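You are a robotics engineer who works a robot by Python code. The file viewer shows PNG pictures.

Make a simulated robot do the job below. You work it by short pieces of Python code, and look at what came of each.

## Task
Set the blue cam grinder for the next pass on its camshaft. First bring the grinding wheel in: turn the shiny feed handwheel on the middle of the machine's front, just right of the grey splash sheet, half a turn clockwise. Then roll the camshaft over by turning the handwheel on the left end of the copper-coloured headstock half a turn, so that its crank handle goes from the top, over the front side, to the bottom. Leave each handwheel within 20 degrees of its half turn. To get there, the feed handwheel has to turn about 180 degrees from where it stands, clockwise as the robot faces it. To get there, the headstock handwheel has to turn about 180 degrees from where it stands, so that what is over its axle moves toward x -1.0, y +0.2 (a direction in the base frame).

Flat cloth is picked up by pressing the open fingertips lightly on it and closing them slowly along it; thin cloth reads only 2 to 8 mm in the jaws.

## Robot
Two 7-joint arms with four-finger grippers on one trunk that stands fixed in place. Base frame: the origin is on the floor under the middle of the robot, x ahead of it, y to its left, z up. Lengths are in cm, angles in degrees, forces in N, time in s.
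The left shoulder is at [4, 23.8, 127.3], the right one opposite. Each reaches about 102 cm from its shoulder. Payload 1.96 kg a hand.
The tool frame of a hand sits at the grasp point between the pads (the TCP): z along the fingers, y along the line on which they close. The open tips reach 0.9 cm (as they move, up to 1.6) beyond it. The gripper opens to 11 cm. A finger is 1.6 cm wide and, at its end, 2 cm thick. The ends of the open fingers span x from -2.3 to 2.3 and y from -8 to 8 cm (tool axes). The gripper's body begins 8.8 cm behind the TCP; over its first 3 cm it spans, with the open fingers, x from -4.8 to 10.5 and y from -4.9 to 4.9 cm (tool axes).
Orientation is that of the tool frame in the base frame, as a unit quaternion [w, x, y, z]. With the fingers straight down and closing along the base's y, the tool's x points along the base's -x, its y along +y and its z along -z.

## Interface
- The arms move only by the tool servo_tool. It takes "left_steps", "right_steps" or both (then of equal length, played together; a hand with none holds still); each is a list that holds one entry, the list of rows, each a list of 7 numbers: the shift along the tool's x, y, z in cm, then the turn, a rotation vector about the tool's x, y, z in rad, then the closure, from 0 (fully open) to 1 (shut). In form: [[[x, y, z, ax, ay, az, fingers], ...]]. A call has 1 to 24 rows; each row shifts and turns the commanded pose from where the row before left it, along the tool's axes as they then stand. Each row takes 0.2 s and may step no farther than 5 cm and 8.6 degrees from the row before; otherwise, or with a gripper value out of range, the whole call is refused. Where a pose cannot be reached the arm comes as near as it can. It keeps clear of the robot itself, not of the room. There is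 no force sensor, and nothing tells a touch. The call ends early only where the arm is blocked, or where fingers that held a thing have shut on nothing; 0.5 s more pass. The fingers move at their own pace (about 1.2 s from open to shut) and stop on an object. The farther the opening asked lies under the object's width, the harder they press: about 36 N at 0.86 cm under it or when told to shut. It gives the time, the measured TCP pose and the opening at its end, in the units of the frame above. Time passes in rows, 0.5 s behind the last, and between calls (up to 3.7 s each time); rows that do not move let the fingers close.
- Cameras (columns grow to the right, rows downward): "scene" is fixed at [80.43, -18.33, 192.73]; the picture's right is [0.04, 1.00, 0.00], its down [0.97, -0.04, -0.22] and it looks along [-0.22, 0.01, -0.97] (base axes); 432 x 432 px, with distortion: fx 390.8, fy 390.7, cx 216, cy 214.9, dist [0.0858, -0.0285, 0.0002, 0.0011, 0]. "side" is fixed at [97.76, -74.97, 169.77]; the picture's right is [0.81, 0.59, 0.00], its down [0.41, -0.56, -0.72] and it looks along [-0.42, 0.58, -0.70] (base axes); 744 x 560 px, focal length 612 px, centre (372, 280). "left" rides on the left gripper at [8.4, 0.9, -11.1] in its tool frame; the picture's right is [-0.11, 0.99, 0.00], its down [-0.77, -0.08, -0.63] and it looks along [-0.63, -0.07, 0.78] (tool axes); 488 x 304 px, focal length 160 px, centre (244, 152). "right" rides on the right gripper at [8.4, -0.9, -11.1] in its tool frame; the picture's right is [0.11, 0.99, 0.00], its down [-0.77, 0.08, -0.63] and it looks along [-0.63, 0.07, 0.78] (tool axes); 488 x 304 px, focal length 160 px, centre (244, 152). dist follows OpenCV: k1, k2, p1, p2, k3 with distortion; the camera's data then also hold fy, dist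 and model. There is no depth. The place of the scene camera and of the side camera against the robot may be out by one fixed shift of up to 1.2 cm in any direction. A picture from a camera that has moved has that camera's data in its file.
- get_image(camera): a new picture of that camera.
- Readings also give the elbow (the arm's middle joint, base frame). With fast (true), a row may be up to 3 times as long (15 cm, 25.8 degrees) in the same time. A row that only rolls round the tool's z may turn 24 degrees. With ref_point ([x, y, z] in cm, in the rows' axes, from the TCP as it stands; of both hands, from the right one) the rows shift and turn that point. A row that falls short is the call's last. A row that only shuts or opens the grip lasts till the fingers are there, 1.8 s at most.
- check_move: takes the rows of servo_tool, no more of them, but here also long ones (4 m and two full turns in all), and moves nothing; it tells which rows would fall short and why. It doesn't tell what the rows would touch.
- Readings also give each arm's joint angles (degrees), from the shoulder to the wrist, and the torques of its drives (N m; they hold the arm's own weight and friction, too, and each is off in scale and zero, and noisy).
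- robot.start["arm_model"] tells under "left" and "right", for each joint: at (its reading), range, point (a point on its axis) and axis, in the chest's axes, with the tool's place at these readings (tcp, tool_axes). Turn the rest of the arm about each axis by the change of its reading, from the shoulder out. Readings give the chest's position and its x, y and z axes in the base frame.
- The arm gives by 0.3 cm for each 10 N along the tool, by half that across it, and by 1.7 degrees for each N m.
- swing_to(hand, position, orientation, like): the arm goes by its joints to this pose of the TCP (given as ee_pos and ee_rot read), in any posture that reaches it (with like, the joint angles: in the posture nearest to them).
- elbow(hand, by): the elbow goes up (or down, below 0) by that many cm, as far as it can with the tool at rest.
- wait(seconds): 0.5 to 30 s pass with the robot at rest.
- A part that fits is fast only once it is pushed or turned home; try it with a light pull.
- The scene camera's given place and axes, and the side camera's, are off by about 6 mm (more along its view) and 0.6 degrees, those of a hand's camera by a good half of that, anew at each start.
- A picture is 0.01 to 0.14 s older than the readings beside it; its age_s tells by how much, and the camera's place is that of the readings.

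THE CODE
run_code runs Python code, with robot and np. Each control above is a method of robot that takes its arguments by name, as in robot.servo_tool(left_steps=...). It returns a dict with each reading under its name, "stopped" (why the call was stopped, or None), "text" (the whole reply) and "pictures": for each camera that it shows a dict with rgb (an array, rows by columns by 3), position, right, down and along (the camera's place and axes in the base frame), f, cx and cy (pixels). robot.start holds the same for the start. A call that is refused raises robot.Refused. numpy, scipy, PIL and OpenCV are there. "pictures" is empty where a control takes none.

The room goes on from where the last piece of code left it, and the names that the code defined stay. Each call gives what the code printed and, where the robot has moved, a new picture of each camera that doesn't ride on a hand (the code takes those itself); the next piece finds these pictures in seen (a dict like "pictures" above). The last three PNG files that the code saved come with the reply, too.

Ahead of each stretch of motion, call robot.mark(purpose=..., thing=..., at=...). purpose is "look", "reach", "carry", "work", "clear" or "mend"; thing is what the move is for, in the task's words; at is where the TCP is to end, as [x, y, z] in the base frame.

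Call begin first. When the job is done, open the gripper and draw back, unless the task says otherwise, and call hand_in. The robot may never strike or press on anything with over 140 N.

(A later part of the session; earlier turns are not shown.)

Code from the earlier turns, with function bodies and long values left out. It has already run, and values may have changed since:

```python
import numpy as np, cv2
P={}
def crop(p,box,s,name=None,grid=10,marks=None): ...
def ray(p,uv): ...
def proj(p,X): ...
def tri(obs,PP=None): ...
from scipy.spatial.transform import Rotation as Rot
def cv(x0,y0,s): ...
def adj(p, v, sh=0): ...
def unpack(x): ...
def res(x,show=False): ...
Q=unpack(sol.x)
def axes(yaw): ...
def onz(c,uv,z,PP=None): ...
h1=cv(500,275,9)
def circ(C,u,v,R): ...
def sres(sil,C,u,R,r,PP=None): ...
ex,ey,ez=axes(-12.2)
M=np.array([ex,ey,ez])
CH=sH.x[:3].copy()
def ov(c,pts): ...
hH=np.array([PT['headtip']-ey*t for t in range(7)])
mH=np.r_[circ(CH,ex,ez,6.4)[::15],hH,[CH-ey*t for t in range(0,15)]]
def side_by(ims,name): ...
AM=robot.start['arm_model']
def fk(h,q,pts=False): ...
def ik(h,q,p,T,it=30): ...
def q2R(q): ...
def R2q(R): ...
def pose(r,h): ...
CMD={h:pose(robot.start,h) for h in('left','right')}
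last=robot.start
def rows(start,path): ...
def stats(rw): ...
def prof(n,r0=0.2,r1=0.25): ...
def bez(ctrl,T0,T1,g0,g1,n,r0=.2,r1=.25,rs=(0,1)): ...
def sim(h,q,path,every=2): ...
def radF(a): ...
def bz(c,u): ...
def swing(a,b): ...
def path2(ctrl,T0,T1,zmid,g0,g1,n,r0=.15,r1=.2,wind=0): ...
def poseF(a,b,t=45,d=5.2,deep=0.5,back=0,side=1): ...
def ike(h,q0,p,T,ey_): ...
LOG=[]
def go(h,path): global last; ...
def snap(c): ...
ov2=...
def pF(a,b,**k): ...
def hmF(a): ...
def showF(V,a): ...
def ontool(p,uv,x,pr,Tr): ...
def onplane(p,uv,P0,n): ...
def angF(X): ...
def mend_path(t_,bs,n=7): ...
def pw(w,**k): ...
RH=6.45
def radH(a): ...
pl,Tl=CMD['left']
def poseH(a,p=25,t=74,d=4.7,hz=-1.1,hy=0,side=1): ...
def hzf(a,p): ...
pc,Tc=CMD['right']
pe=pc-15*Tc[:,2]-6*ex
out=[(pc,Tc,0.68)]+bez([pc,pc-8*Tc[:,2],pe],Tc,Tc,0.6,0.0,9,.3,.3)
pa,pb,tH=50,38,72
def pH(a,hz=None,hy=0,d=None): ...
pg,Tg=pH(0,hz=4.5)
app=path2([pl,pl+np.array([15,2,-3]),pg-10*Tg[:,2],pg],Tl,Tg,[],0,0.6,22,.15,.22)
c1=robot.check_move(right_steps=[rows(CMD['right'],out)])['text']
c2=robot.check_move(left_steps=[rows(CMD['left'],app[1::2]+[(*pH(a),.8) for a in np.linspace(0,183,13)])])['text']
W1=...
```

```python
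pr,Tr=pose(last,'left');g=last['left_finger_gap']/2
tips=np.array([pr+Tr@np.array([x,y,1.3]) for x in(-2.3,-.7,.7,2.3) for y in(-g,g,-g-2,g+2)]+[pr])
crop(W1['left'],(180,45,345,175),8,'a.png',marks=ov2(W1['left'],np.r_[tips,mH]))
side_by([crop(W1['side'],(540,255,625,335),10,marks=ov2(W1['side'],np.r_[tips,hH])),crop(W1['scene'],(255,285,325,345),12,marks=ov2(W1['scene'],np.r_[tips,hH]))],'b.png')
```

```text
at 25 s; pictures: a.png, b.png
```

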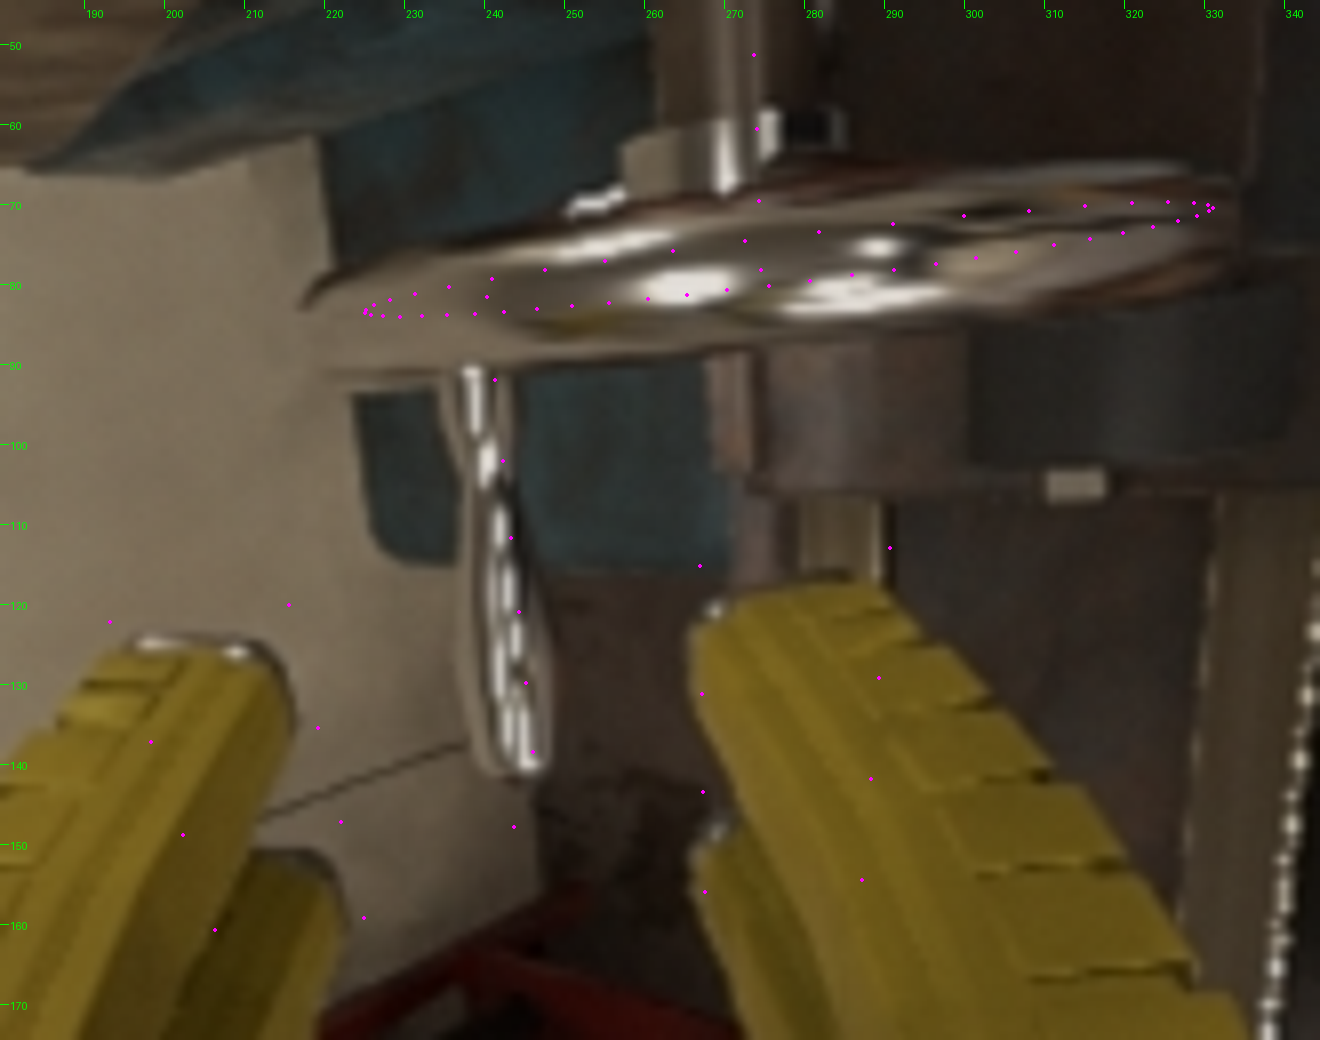

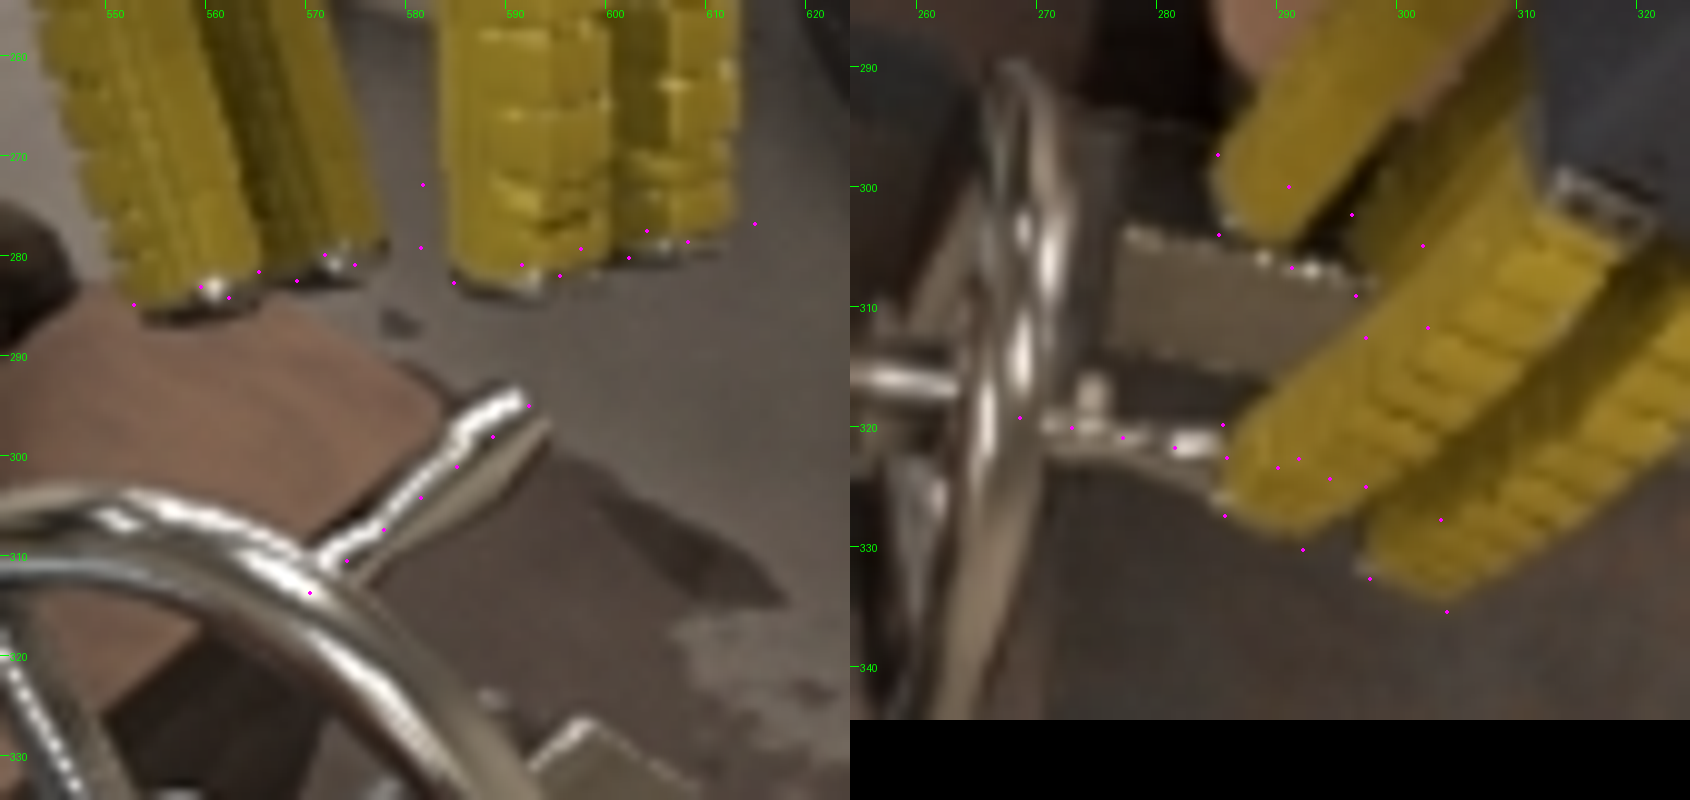

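```python
pc,Tc=CMD['left']
def hyf(a): return np.interp(a,[0,15,70,105],[0,0.15,0.15,0])
pg,Tg=pH(0)
inn=bez([pc,pg],Tc,Tg,0.62,0.86,6,.3,.35)
def gf(a): return 0.86 if a<78 else 0.9 if a<90 else 0.945 if a<102 else 1.0
A=120*prof(16,.15,.15);print(A)
tn=[(*pH(a,hy=hyf(a)),gf(a)) for a in A]
chk=robot.check_move(left_steps=[rows(CMD['left'],inn+tn)])['text'];print(chk)
def hmH(a): return np.array([CH+RH*radH(a)+t*ey for t in range(7)])
def showH(V,a):
    m=np.r_[circ(CH,ex,ez,6.4)[::20],hmH(a)]
    crop(V['left'],(130,20,370,220),5,'a.png',grid=20,marks=ov2(V['left'],m))
    side_by([crop(V['side'],(500,265,625,390),7,marks=ov2(V['side'],m)),crop(V['scene'],(240,270,320,355),10,marks=ov2(V['scene'],m))],'b.png')
if chk.startswith('every'):
    robot.mark(purpose='reach',thing='crank handle of the headstock handwheel',at=[float(v) for v in pg])
    r=go('left',inn)
    W2={c:snap(c) for c in('left','side','scene')}
    crop(W2['left'],(130,20,370,220),4,'c.png',grid=20)
    if r['stopped'] is None:
        robot.mark(purpose='work',thing='headstock handwheel',at=[float(v) for v in pH(180)[0]])
        go('left',tn)
    W3={c:snap(c) for c in('left','side','scene')}
    showH(W3,120)
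```

```text
[  1.83   7.32  16.1   24.88  33.66  42.44  51.22  60.    68.78  77.56
  86.34  95.12 103.9  112.68 118.17 120.  ]
every row is in reach
(6, np.float64(1.1566406250000036), np.float64(2.134358833589993e-14))
time_s: 27.1
left_ee_pos: [85.85, -1.29, 98.19]
left_ee_rot: [0.098, -0.542, 0.755, -0.357]
left_finger_gap: 1.66
left_joint angles: [65.7, 8.3, -55.7, 57.2, -144.4, 66.1, -88.7]
left_joint torques: [35.57, -2.38, 8.16, 5.25, -0.2, -0.88, 0.34]
left_elbow: [45.03, 27.42, 110.96]
right_ee_pos: [38.4, -34.73, 76.47]
right_ee_rot: [0.128, 0.092, 0.984, -0.088]
right_finger_gap: 10.79
right_joint angles: [-6.6, 3.0, 8.9, 127.7, 124.2, 135.1, 130.0]
right_joint torques: [8.5, 2.95, -0.05, 7.95, -0.06, -0.13, 0.07]
right_elbow: [2.5, -26.64, 83.17]
left joints allow a turn about the tool's z of: [100.0, -270.0]
chest position: [-0.02, 0.03, 127.27]
chest axes: [[1.0, 0.0, 0.0], [0.0, 1.0, 0.0], [0.0, 0.0, 1.0]]
stopped None err pos [ 0.15 -0.01  0.07] tool [-0.03 -0.16  0.03] rot [ 0.2   0.04 -0.14]
(16, np.float64(1.1177842901226005), np.float64(0.5853658536585473))
time_s: 30.7
left_ee_pos: [79.11, -0.04, 90.8]
left_ee_rot: [0.147, -0.51, 0.744, -0.406]
left_finger_gap: 1.43
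left_joint angles: [51.5, 15.8, -55.6, 76.7, -157.2, 56.9, -77.0]
left_joint torques: [15.95, 1.84, 1.16, -0.96, 0.47, 2.47, 0.83]
left_elbow: [38.96, 33.38, 101.9]
right_ee_pos: [38.36, -34.73, 76.49]
right_ee_rot: [0.128, 0.091, 0.984, -0.087]
right_finger_gap: 10.79
right_joint angles: [-6.6, 3.0, 9.0, 127.7, 124.2, 135.1, 130.0]
right_joint torques: [8.82, 2.76, -0.03, 7.81, -0.05, -0.15, 0.13]
right_elbow: [2.5, -26.64, 83.17]
left joints allow a turn about the tool's z of: [190.0, -260.0]
chest position: [-0.08, -0.04, 127.31]
chest axes: [[1.0, 0.0, 0.0006], [0.0, 1.0, 0.0], [-0.0006, 0.0, 1.0]]
stopped None err pos [ 0.11 -0.28  1.16] tool [ 0.43 -0.99 -0.53] rot [0.69 0.07 0.93]
at 31 s; pictures: scene, side, c.png, a.png, b.png
```

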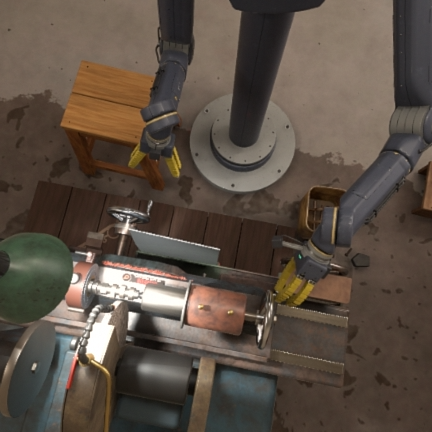

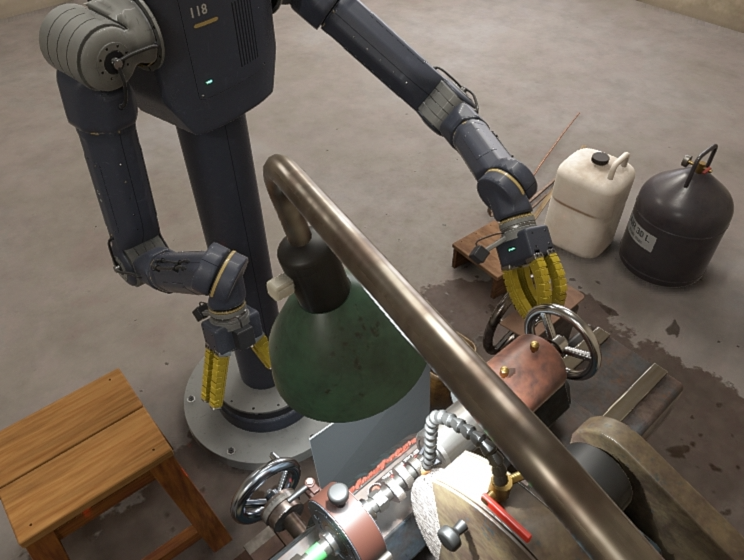

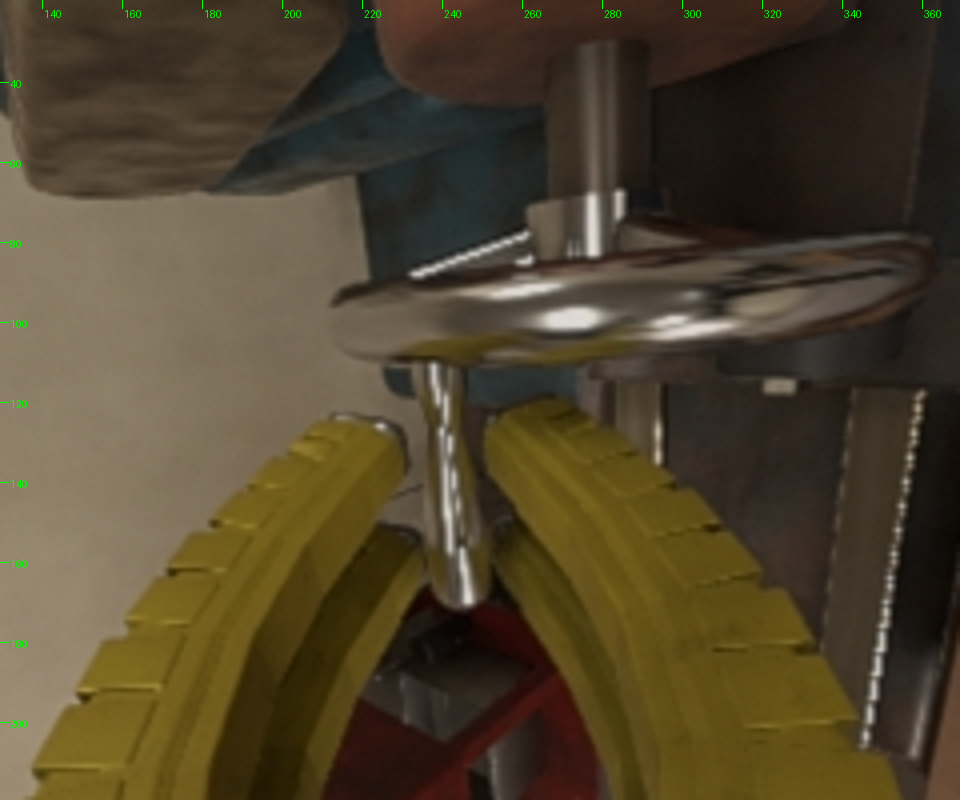

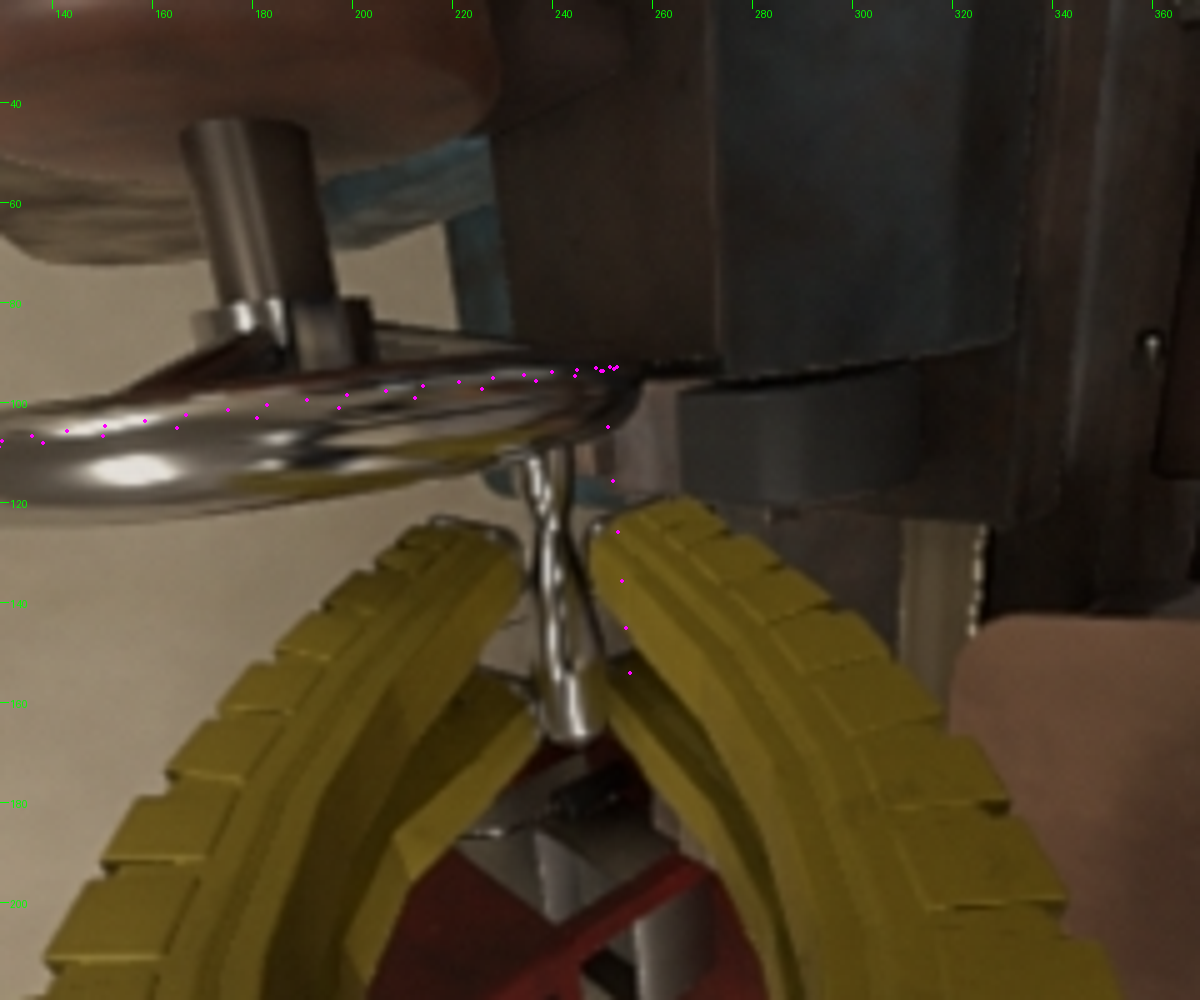

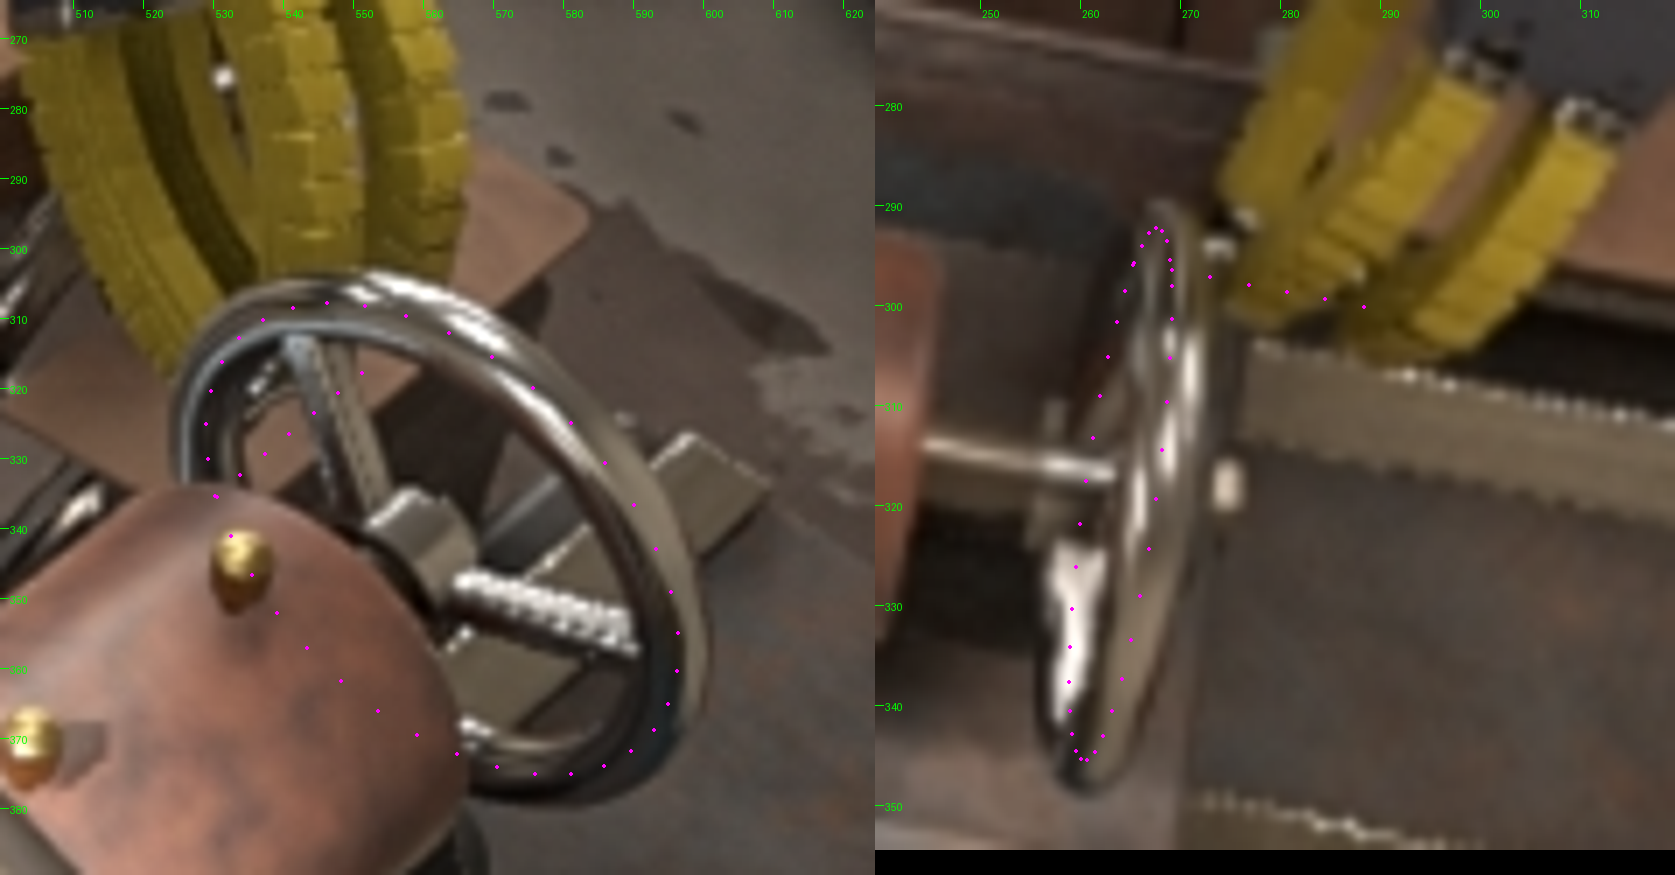

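```python
def frames(h,q):
    m=AM[h];R=np.eye(3);Rs=[]
    for i in range(7):
        a=np.array(m['axis'][i]);a=a/np.linalg.norm(a)
        R=R@Rot.from_rotvec(a*np.radians(q[i]-m['at'][i])).as_matrix();Rs.append(R)
    return Rs
def reg(h,q):
    p,T,ps,ax=fk(h,q,True)
    pts=[(ps[3],3),(ps[5],5),(p-12*T[:,2],7),(p-12*T[:,2]+8*T[:,0],7)]
    Y=np.zeros((7,len(pts)))
    for k,(c,n) in enumerate(pts):
        for i in range(n):Y[i,k]=np.cross(ax[i],(c-ps[i])/100)[2]*9.81
    return Y
free=[('left',robot.start),('right',robot.start),('right',LOG[0]),('right',LOG[6]),('left',LOG[7]),('left',LOG[8])]
Y=np.vstack([reg(h,r[h+'_joint angles']) for h,r in free]);tau=np.concatenate([r[h+'_joint torques'] for h,r in free])
mg=np.linalg.lstsq(Y,tau,rcond=None)[0];print(mg,(Y@mg-tau).reshape(-1,7))
def force(h,r):
    q=r[h+'_joint angles'];p,T,ps,ax=fk(h,q,True)
    dt=np.array(r[h+'_joint torques'])-reg(h,q)@mg
    J=np.cross(ax,(p-ps)/100);w=1/np.array([1.5,1.5,1,.8,.3,.3,.3])
    F=np.linalg.lstsq(J*w[:,None],dt*w,rcond=None)[0];return F,J@F-dt
for h,i in[('right',2),('right',3),('right',4),('right',5),('left',8),('left',9)]:
    F,e=force(h,LOG[i]);print(h,i,'force by hand (machine axes)',M@F,e)
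pr,Tr=pose(last,'left')
X,e=tri({'left':cv(130,20,5)(560,600),'side':cv(500,265,7)(290,380),'scene':(280,296.5)},W3);v=M@(X-CH);print(v,e,np.degrees(np.arctan2(-v[0],v[2])),Tr.T@(X-pr))
def angH(X):
    v=M@(X-CH);return round(np.hypot(v[0],v[2]),2),round(np.degrees(np.arctan2(-v[0],v[2]))%360,1)
print('spokes before',[angH(onplane(Q['side'],h1(*q),CH-.3*ey,ey)) for q in[(360,370),(780,672)]])
print('spokes now',[angH(onplane(W3['side'],cv(500,265,7)(*q),CH-.3*ey,ey)) for q in[(305,350),(620,640)]])
for a in(105,108,111):print(a,Tr.T@(CH+RH*radH(a)+4.1*ey-pr))
crop(W3['left'],(0,0,488,304),3,'a.png',grid=20)
side_by([crop(P['side'],(330,400,480,560),5),crop(W3['side'],(330,400,480,560),5)],'b.png')
crop(W3['side'],(440,170,640,400),5,'c.png',grid=20)
```

```text
[ 4.01  1.93  1.05 -0.15] [[ 1.42  0.75  0.34  1.17  0.17  0.02 -0.4 ]
 [-2.14  0.26  0.31  0.32  0.03 -0.13 -0.07]
 [-1.37 -0.24  0.38  0.98  0.62 -0.14  0.06]
 [-0.97 -0.83  0.96  0.84  0.13 -0.17 -0.03]
 [ 0.42  0.17  0.32  0.67  0.24  0.18 -0.52]
 [ 0.4   1.1  -0.16  0.95  0.1   0.31 -0.42]]
right 2 force by hand (machine axes) [ 2.36  2.06 -3.46] [-0.65  0.27  2.08  1.39  0.58 -0.   -0.02]
right 3 force by hand (machine axes) [ 2.91  9.57 -6.53] [-0.32 -0.77  0.68  0.71  0.09 -0.07  0.23]
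right 4 force by hand (machine axes) [-1.79  5.36  0.27] [-0.25 -0.07  0.98  1.32  0.29  0.02  0.09]
right 5 force by hand (machine axes) [ 0.73 -4.11  4.23] [-2.12  0.58  0.81  0.57  0.37 -0.2  -0.11]
left 8 force by hand (machine axes) [ 4.14 -1.13 -2.1 ] [-0.21  0.48 -0.47  0.42 -0.06 -0.04 -0.42]
left 9 force by hand (machine axes) [  2.17  -0.85 -21.77] [-0.33  0.47 -0.49  0.29 -0.1  -0.08 -0.92]
[-6.02  3.51 -1.57] {'left': array([ 1.9, -3.9]), 'side': array([ 1.4, -1.5]), 'scene': array([0.2, 0.1])} 104.65631462060378 [0.56 0.04 1.02]
spokes before [(np.float64(5.48), np.float64(59.9)), (np.float64(4.91), np.float64(298.2))]
spokes now [(np.float64(5.44), np.float64(50.4)), (np.float64(5.13), np.float64(283.9))]
105 [0.03 0.26 0.74]
108 [-0.05  0.44  1.01]
111 [-0.14  0.61  1.29]
at 31 s; pictures: a.png, b.png, c.png
```

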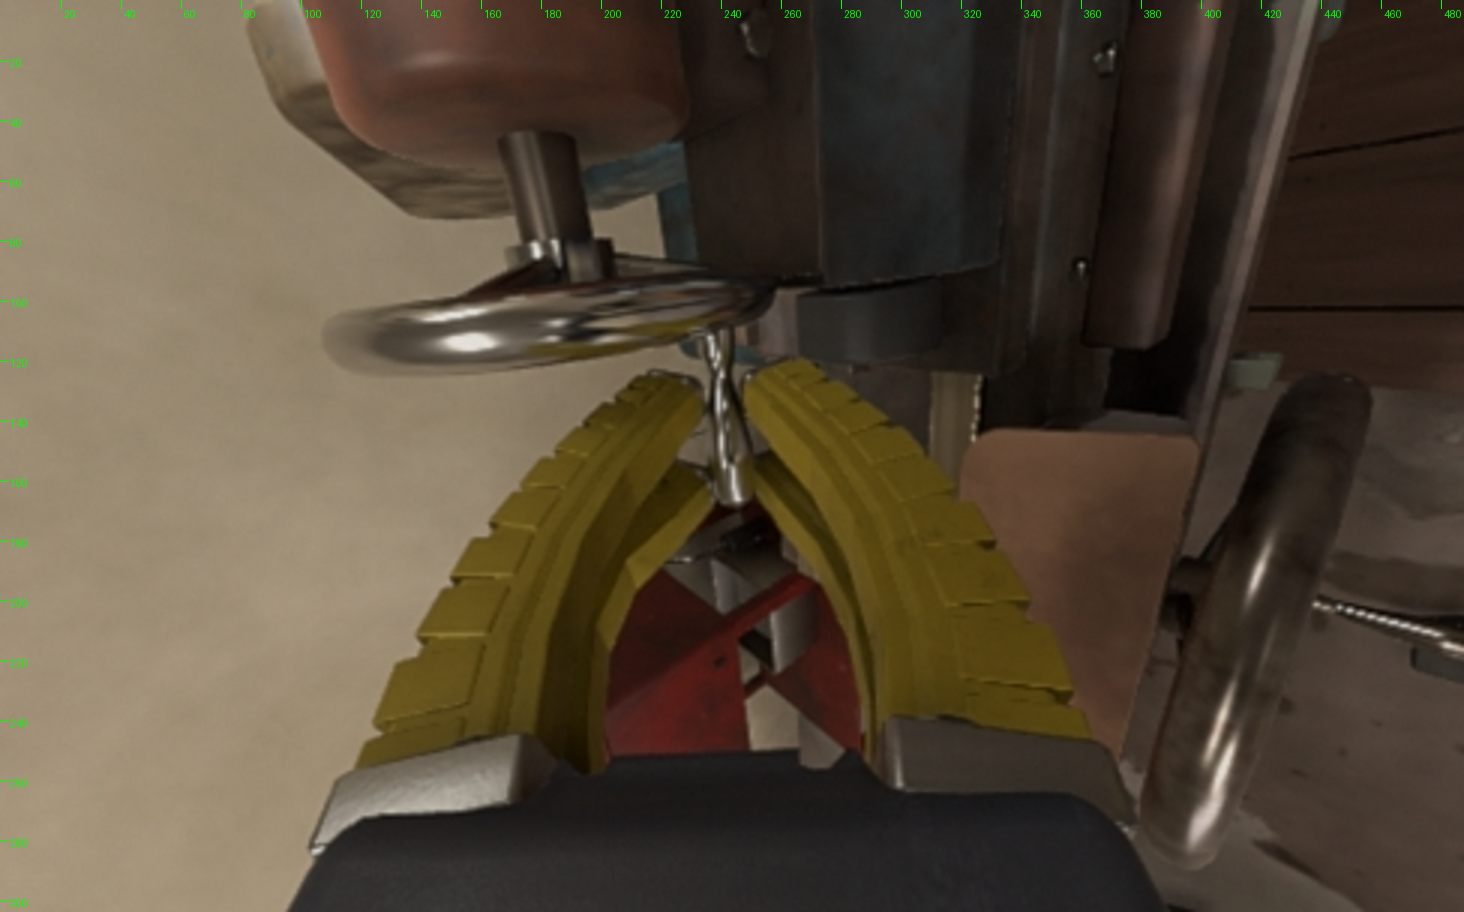

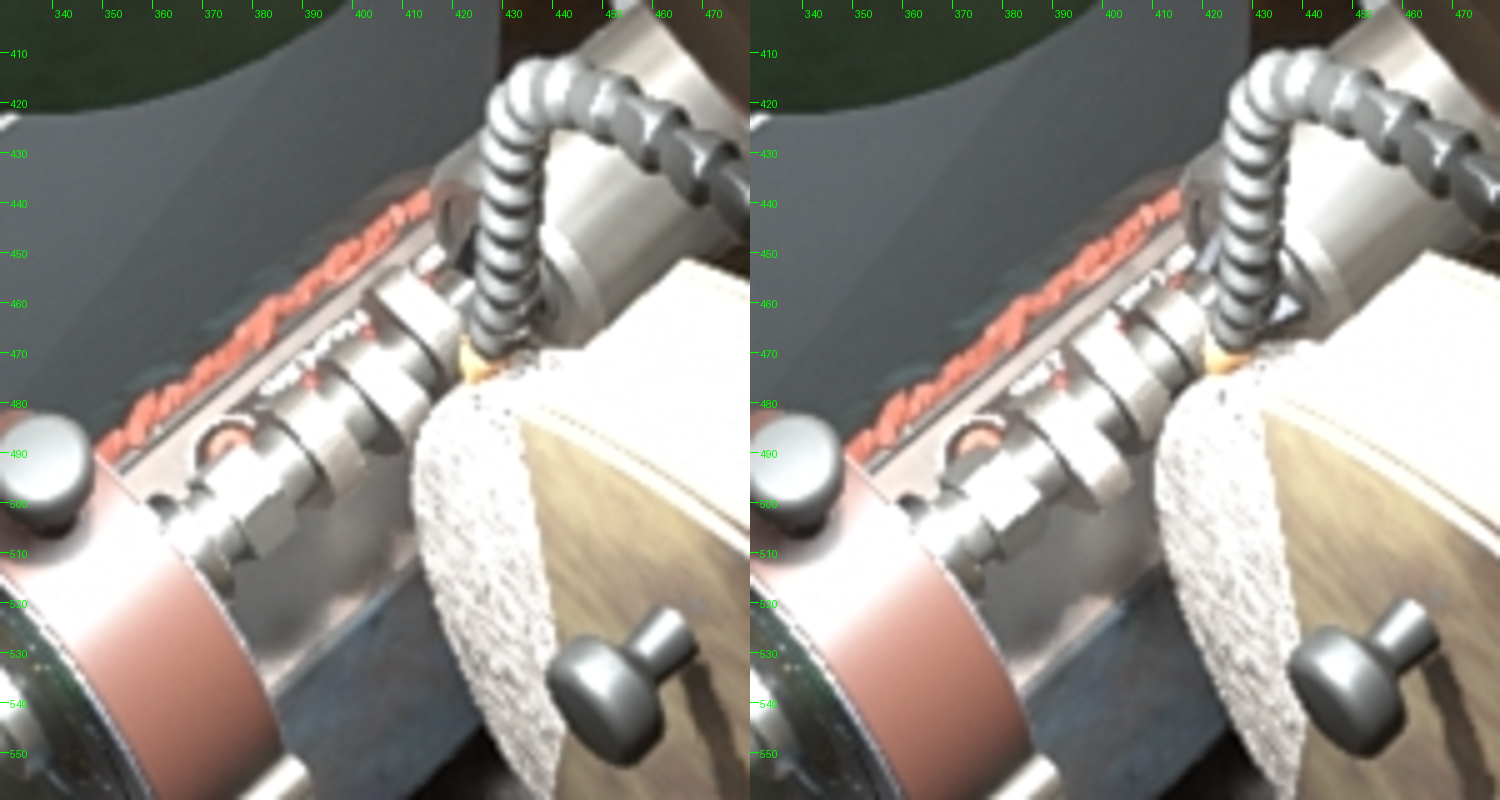

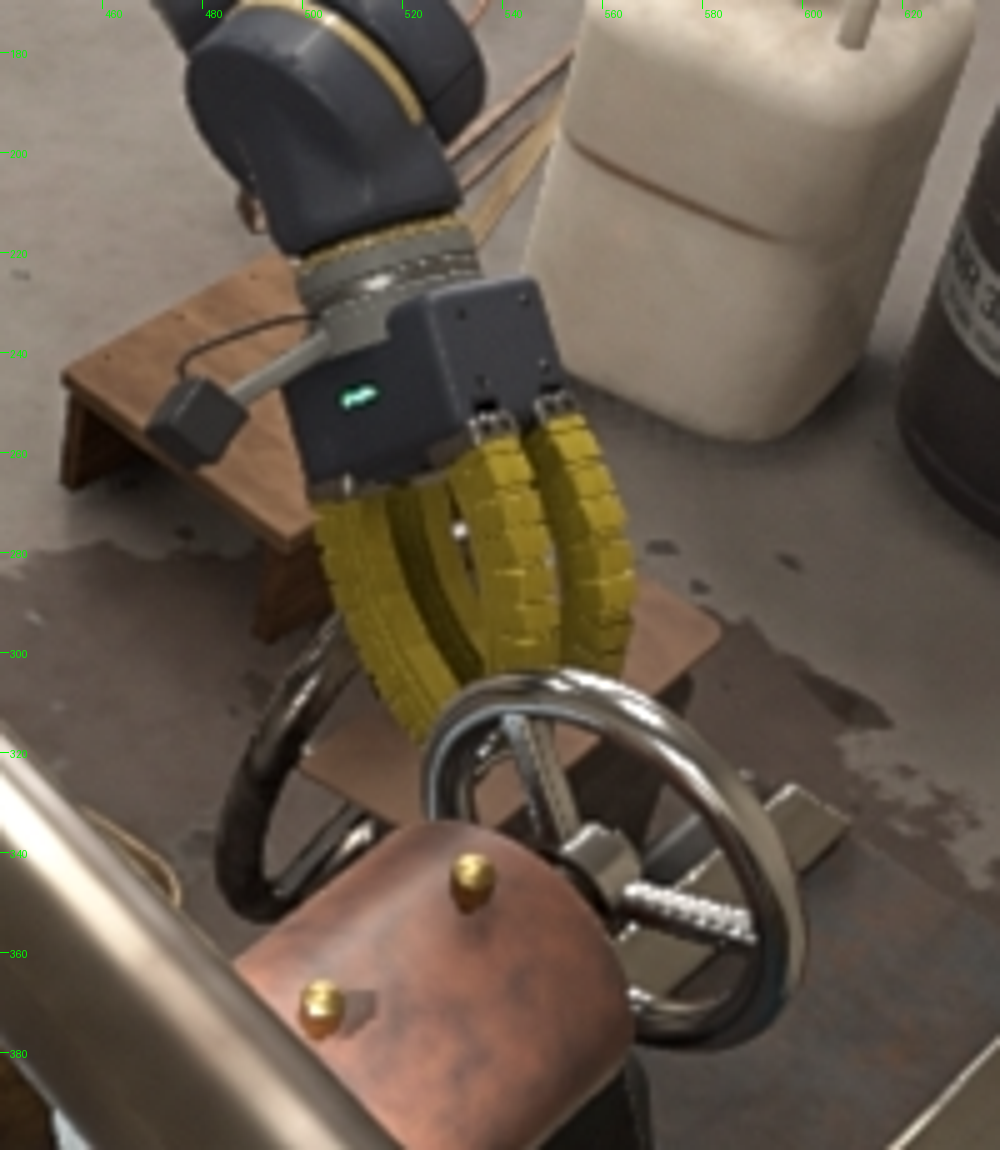

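```python
r=robot.get_image(camera='left');print(r['text'])
W4={c:snap(c) for c in('left','side','scene')}
if 'left_joint angles' in r: print(M@force('left',r)[0])
side_by([crop(W3['left'],(200,100,285,190),10),crop(W4['left'],(200,100,285,190),10)],'a.png')
side_by([crop(W3['side'],(515,290,610,385),8),crop(W4['side'],(515,290,610,385),8)],'b.png')
print(W3['left']['position'],W4['left']['position'])
```

```text
taken
[67.58 -2.31 98.87] [67.58 -2.31 98.87]
at 31 s; pictures: a.png, b.png
```

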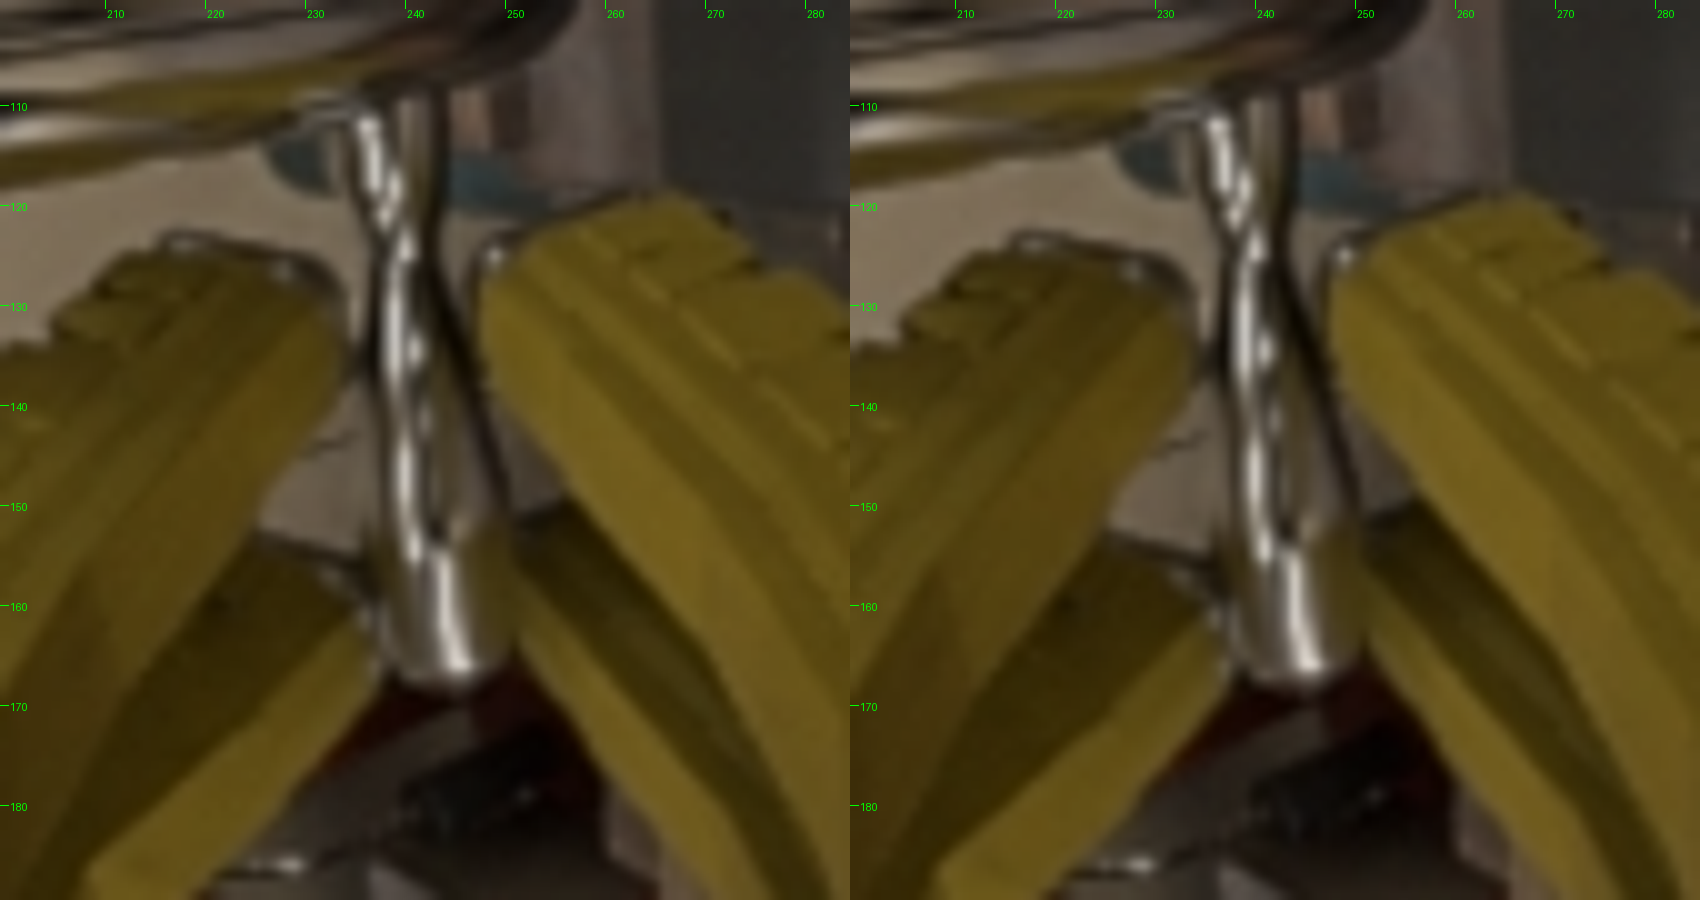

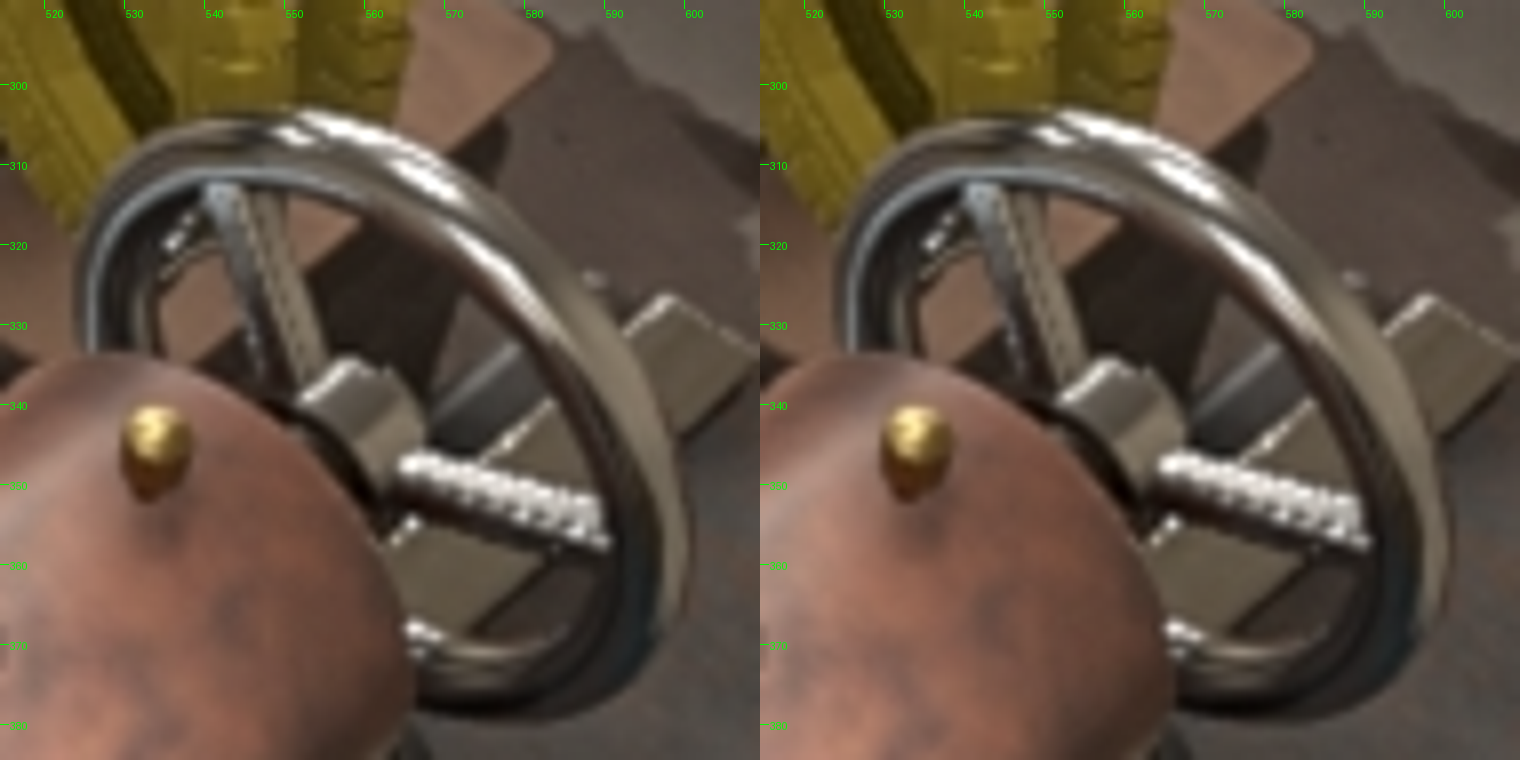

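```python
an=107.5
rs=[(*pH(an,hz=1.0,hy=-0.15),0.82),(*pH(an,hz=1.0,hy=-0.15),0.82),(*pH(an,hz=1.6),0.82),(*pH(an,hz=2.3),0.82),(*pH(an,hz=2.3),1.0)]
A=an+(184-an)*prof(11,.2,.25)
tn=[(*pH(a,hz=np.interp(a,[an,an+12],[2.3,1.65])),1.0) for a in A]
chk=robot.check_move(left_steps=[rows(CMD['left'],rs+tn)])['text'];print(chk)
if chk.startswith('every'):
    robot.mark(purpose='mend',thing='crank handle of the headstock handwheel',at=[float(v) for v in rs[-1][0]])
    r=go('left',rs);print(M@force('left',r)[0])
    W5={c:snap(c) for c in('left','side','scene')}
    crop(W5['left'],(130,20,370,220),4,'c.png',grid=20,marks=ov2(W5['left'],hmH(an)))
    showH(W5,an)
```

```text
every row is in reach
(5, np.float64(1.0099619522127612), np.float64(0.8333333333333495))
time_s: 32.9
left_ee_pos: [78.04, 0.56, 91.56]
left_ee_rot: [0.142, -0.518, 0.743, -0.399]
left_finger_gap: 0.0
left_joint angles: [51.3, 16.9, -55.1, 79.9, -158.5, 60.6, -76.3]
left_joint torques: [26.5, -0.39, 6.98, 5.11, -0.23, -0.33, 0.49]
left_elbow: [38.94, 34.2, 101.93]
right_ee_pos: [38.39, -34.72, 76.47]
right_ee_rot: [0.128, 0.091, 0.984, -0.087]
right_finger_gap: 10.79
right_joint angles: [-6.6, 3.0, 9.0, 127.7, 124.2, 135.1, 130.0]
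right_joint torques: [9.3, 3.23, -0.15, 8.39, -0.12, -0.18, 0.03]
right_elbow: [2.31, -26.4, 83.02]
left joints allow a turn about the tool's z of: [190.0, -260.0]
chest position: [-0.03, -0.04, 127.31]
chest axes: [[1.0, 0.0001, 0.0002], [-0.0001, 1.0, 0.0], [-0.0002, 0.0, 1.0]]
stopped None err pos [-0.02 -0.1   0.2 ] tool [ 0.14 -0.15 -0.1 ] rot [ 0.51 -0.31  0.33]
[ 3.93 -1.86 -6.24]
at 33 s; pictures: scene, side, c.png, a.png, b.png
```

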